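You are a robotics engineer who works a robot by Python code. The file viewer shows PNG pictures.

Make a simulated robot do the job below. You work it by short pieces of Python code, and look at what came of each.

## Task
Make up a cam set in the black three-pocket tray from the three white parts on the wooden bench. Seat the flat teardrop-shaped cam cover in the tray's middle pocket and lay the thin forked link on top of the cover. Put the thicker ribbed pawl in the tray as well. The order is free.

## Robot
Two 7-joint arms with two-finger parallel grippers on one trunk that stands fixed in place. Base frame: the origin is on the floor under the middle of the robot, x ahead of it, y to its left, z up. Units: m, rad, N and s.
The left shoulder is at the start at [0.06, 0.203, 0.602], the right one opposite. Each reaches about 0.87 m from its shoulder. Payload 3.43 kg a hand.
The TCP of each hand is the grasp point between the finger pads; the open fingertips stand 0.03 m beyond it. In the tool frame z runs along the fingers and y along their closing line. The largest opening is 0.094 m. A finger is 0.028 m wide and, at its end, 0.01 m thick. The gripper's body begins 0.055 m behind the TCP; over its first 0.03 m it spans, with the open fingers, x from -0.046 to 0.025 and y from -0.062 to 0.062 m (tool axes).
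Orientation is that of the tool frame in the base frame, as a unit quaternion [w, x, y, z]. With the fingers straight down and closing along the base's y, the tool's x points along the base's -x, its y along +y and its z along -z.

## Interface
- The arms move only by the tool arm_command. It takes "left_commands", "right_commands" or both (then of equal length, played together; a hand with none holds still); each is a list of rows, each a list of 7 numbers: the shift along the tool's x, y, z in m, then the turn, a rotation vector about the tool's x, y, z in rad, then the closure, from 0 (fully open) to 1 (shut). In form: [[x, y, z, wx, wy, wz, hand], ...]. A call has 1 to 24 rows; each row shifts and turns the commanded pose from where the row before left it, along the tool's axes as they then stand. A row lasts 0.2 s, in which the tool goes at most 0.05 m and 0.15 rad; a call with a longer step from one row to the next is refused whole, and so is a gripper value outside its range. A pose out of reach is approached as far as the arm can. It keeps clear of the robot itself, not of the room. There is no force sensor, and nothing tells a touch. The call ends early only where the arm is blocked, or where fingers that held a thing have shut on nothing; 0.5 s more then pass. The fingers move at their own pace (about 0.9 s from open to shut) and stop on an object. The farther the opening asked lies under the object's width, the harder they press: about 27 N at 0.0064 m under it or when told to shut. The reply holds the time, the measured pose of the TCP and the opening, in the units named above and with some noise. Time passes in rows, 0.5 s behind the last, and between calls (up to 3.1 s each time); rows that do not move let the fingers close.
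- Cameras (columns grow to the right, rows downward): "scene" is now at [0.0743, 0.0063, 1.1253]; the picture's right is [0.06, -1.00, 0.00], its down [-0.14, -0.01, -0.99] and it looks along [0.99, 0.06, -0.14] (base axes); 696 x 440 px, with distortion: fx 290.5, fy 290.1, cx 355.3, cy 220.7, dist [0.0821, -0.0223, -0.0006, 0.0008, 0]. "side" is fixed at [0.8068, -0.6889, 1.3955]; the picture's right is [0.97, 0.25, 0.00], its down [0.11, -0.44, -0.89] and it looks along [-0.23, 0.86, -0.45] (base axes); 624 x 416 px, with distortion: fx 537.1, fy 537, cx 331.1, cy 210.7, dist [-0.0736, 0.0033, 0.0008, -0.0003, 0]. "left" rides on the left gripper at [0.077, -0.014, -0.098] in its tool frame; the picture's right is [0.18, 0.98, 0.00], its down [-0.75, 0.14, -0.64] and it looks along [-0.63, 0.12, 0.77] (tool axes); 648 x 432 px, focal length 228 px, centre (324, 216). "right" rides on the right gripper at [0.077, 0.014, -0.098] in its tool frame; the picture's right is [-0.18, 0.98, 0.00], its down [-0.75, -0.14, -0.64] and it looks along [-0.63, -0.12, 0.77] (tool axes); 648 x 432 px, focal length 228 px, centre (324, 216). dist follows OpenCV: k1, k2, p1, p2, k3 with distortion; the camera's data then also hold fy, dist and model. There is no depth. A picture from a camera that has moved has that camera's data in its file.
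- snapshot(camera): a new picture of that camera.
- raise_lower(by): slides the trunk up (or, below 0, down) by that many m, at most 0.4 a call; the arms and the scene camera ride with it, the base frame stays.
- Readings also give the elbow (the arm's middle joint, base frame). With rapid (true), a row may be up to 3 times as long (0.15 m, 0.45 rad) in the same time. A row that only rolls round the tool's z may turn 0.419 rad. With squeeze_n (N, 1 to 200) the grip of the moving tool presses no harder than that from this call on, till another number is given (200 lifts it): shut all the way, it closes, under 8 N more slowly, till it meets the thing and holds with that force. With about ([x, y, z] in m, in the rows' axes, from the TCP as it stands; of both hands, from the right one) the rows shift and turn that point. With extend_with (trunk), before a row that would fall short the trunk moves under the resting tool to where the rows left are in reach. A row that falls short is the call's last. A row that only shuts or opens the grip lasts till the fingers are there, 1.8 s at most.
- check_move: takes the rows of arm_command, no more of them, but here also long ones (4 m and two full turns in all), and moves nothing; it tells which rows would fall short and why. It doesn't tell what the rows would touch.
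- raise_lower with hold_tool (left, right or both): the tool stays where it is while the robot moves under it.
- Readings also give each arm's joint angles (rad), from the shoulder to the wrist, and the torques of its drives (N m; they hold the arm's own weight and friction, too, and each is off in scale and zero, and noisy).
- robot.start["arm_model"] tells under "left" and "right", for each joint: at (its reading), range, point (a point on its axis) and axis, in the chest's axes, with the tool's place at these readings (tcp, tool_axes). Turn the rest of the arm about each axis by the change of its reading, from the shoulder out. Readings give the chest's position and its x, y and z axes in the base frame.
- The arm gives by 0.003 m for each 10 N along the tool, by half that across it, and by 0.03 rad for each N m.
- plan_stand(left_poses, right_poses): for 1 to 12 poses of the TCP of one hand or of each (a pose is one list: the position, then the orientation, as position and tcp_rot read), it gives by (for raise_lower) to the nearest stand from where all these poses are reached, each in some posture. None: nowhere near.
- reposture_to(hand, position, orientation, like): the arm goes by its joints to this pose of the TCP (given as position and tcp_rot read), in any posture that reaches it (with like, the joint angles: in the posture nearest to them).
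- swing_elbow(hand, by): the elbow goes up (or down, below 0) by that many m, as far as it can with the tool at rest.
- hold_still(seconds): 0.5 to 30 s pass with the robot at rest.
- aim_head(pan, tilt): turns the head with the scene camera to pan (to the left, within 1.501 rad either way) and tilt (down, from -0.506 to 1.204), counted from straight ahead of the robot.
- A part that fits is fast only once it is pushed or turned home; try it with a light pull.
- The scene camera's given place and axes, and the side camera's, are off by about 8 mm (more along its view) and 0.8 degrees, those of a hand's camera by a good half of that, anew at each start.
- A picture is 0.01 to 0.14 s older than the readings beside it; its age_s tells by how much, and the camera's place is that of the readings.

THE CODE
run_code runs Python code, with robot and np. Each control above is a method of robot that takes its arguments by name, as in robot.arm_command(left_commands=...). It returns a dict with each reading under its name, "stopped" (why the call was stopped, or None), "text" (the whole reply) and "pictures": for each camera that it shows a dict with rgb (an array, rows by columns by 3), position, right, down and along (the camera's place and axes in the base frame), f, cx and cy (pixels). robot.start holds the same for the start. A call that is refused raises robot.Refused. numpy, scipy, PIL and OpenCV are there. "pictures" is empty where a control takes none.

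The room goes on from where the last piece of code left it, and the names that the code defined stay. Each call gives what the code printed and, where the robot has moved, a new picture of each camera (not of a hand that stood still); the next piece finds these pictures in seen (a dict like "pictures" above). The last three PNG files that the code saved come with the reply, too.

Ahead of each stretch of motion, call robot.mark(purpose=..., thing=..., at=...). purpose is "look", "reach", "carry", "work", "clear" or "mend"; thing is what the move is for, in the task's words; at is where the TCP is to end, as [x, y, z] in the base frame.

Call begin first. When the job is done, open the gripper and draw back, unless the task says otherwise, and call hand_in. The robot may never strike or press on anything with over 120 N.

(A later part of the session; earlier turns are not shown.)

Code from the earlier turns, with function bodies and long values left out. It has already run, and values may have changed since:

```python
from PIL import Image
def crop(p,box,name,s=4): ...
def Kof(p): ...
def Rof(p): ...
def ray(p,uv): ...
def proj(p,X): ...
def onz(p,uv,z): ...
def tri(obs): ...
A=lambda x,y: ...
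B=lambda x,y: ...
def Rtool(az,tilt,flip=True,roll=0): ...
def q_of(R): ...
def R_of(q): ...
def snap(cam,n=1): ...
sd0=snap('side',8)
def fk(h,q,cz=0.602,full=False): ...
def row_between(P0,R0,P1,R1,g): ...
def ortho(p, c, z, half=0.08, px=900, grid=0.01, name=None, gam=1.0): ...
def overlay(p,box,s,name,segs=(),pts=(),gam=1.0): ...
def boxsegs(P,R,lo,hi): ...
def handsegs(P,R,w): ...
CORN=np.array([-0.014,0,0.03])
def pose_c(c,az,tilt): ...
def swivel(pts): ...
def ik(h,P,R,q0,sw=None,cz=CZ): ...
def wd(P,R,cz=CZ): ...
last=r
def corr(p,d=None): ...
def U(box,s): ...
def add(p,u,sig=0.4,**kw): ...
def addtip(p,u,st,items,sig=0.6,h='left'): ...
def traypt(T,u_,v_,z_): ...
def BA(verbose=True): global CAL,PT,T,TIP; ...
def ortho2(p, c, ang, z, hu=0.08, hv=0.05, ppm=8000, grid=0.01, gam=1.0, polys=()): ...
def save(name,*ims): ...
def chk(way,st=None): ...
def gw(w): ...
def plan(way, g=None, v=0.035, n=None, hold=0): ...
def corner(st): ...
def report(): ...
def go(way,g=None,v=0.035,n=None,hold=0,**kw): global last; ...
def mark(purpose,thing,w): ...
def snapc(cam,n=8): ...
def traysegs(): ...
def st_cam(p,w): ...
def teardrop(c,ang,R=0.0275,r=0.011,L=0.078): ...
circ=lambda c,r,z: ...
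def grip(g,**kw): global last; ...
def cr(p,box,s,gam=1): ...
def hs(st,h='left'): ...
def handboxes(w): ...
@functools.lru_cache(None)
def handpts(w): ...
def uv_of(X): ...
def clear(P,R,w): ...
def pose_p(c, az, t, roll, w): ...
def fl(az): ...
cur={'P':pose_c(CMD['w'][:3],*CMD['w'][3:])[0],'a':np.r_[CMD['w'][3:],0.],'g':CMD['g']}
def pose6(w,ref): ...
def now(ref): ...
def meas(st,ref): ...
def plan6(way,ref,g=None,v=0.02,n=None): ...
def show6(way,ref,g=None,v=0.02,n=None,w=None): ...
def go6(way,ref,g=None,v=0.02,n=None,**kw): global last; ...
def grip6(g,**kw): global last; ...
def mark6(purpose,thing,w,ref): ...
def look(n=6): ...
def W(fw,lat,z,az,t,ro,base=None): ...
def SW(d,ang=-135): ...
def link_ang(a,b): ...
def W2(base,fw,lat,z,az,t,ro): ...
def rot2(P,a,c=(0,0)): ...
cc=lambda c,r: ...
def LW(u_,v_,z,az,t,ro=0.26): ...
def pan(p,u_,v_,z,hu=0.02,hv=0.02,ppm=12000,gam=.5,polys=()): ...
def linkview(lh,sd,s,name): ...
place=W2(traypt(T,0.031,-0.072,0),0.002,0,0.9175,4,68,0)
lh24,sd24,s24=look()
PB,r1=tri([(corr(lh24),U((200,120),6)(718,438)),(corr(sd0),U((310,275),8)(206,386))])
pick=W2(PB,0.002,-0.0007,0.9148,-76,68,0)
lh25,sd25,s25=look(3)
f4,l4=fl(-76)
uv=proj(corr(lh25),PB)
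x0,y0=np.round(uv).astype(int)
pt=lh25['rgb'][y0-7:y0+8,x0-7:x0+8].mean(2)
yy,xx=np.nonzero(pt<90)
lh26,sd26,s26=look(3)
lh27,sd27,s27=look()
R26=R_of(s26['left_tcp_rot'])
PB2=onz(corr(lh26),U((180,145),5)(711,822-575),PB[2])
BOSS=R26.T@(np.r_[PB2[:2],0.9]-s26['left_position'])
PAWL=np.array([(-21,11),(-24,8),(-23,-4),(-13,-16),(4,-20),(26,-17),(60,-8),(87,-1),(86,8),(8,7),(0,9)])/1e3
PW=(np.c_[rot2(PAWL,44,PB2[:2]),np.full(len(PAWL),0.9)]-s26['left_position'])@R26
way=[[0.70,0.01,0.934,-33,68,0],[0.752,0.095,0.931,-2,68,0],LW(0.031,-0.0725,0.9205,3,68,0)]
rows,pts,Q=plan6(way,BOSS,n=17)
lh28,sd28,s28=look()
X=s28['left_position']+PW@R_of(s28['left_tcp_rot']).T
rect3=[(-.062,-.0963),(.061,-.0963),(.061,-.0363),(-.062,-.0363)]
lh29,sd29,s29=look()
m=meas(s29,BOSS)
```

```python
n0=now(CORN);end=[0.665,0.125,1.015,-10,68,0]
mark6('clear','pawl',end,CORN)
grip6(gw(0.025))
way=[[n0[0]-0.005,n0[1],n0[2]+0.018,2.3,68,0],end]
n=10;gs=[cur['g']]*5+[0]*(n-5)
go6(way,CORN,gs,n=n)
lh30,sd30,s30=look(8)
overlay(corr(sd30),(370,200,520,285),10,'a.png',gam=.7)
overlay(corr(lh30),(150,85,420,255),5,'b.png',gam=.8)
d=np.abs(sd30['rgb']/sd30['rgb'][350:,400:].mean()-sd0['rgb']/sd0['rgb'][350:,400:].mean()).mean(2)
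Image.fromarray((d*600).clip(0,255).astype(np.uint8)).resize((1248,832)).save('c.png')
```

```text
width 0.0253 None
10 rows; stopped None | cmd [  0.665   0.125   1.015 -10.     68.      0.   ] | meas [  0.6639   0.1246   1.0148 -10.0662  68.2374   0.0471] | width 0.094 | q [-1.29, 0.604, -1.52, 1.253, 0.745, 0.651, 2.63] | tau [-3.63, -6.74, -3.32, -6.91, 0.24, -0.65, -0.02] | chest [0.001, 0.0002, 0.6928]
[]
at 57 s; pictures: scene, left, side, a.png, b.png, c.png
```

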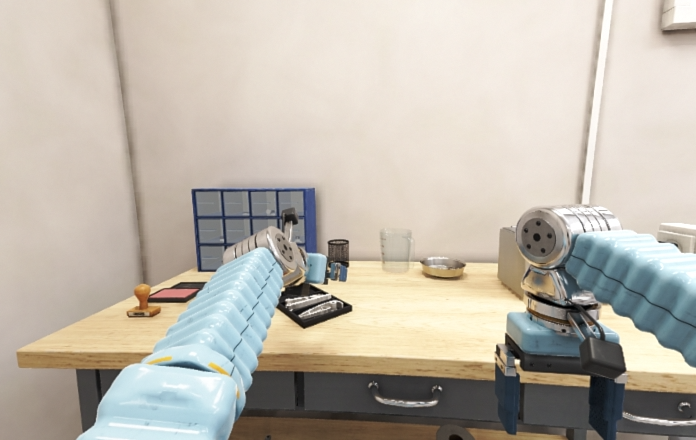

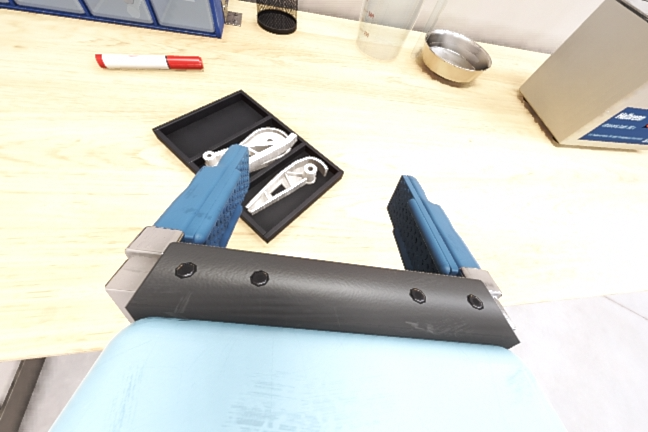

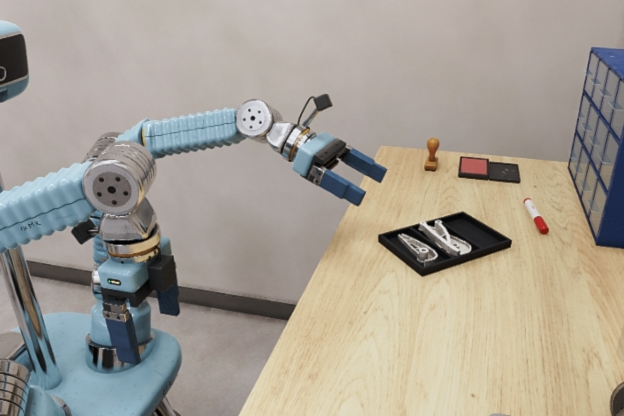

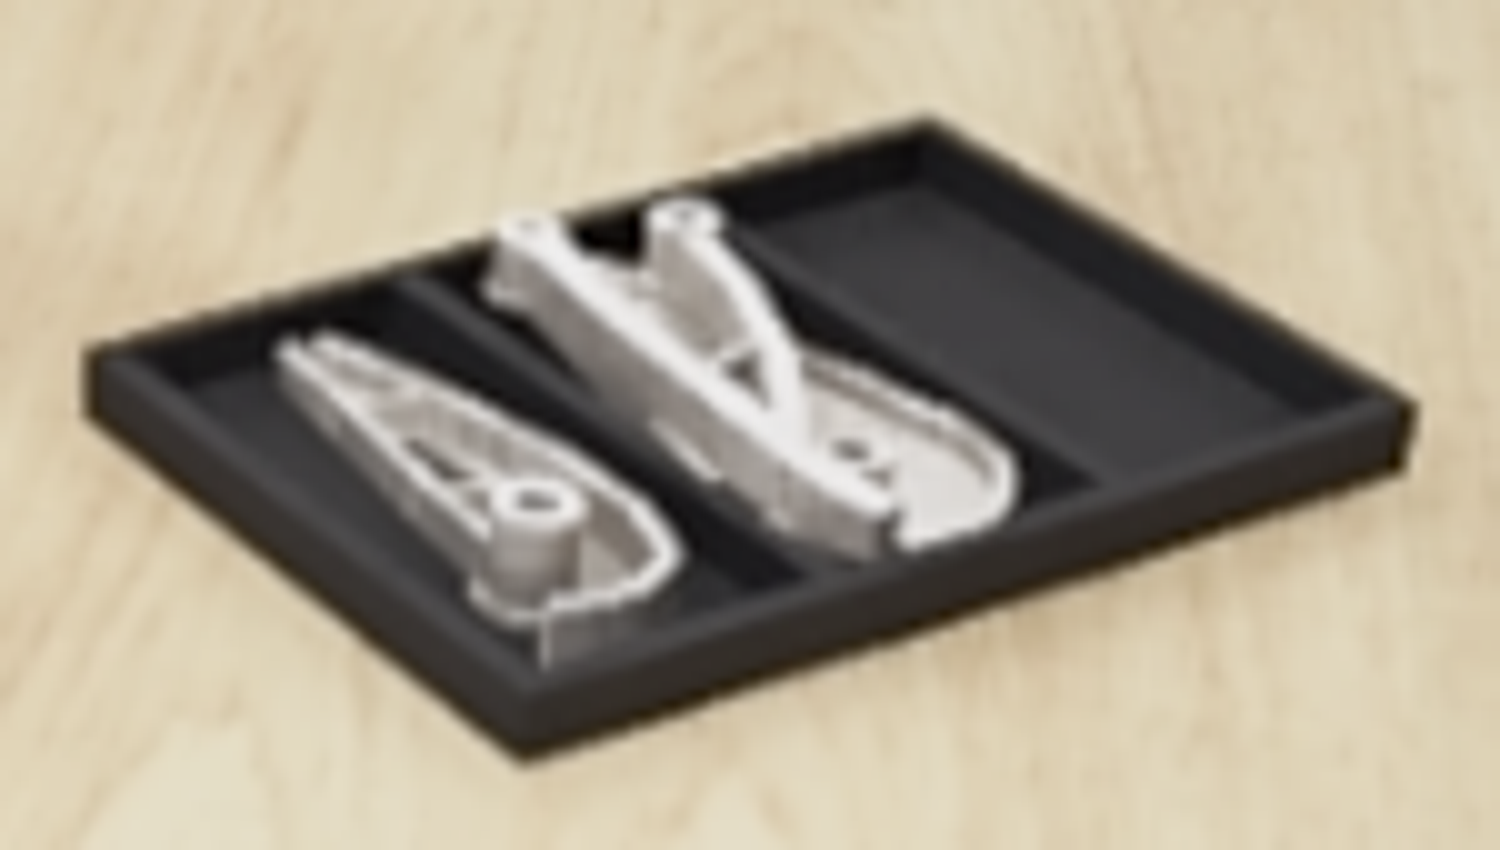

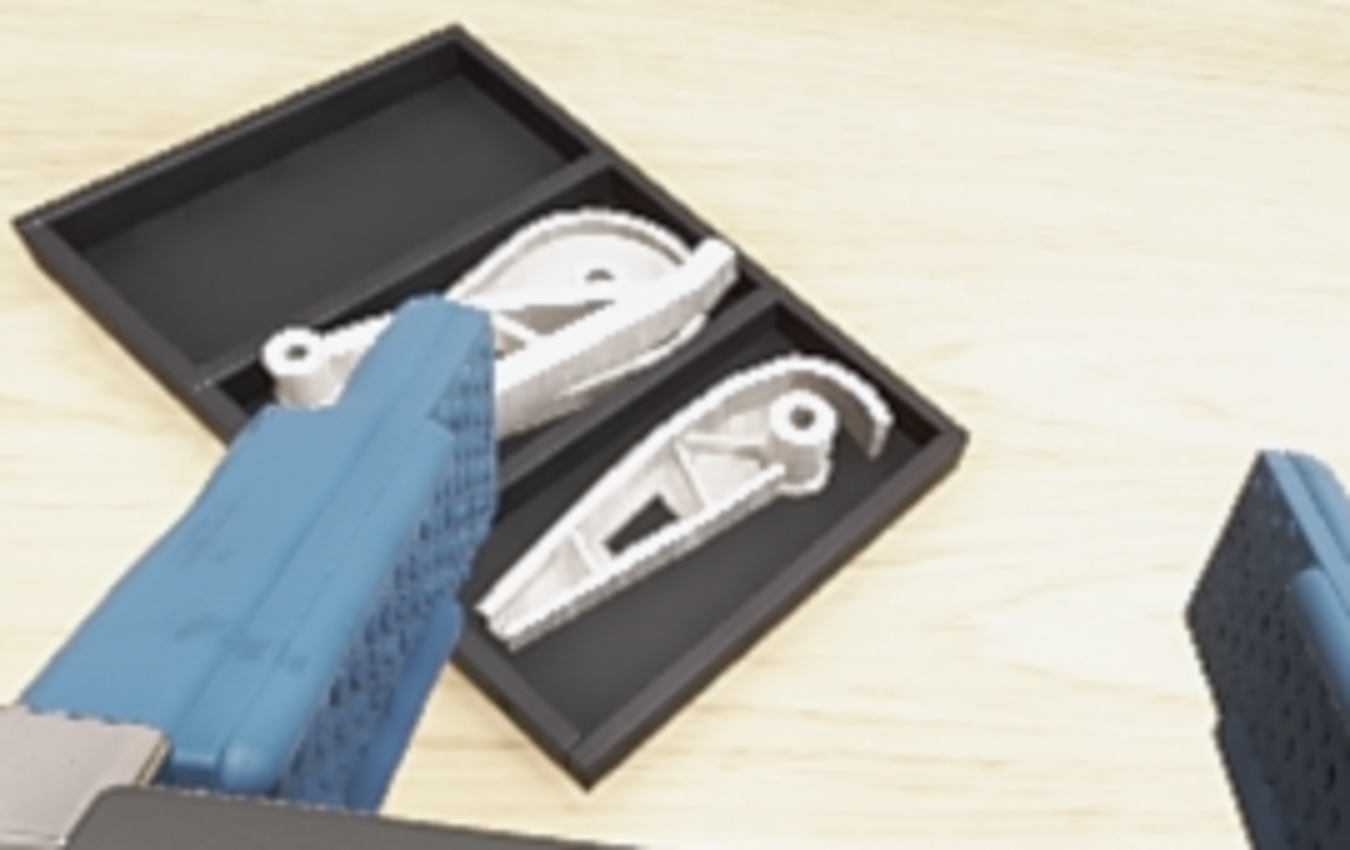

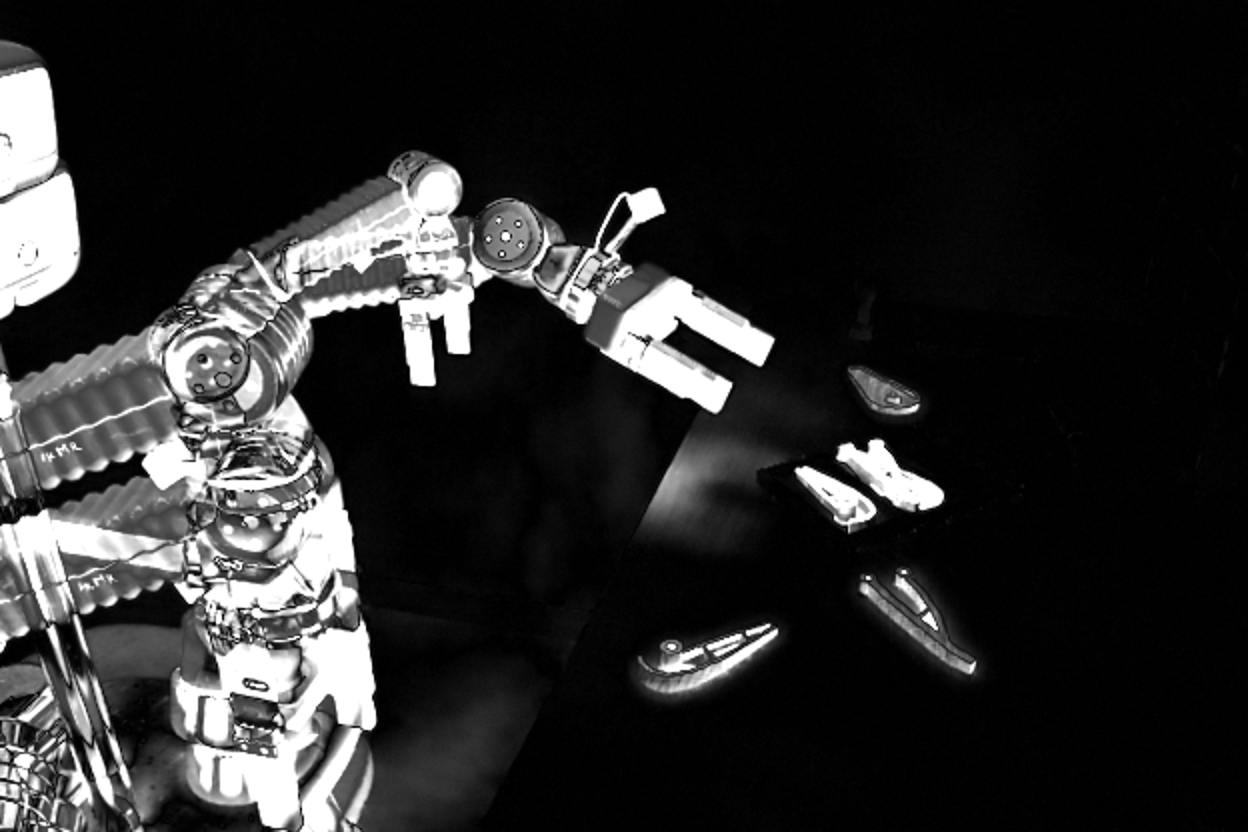

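Request:
hand_in()

```text
Handed in.
```

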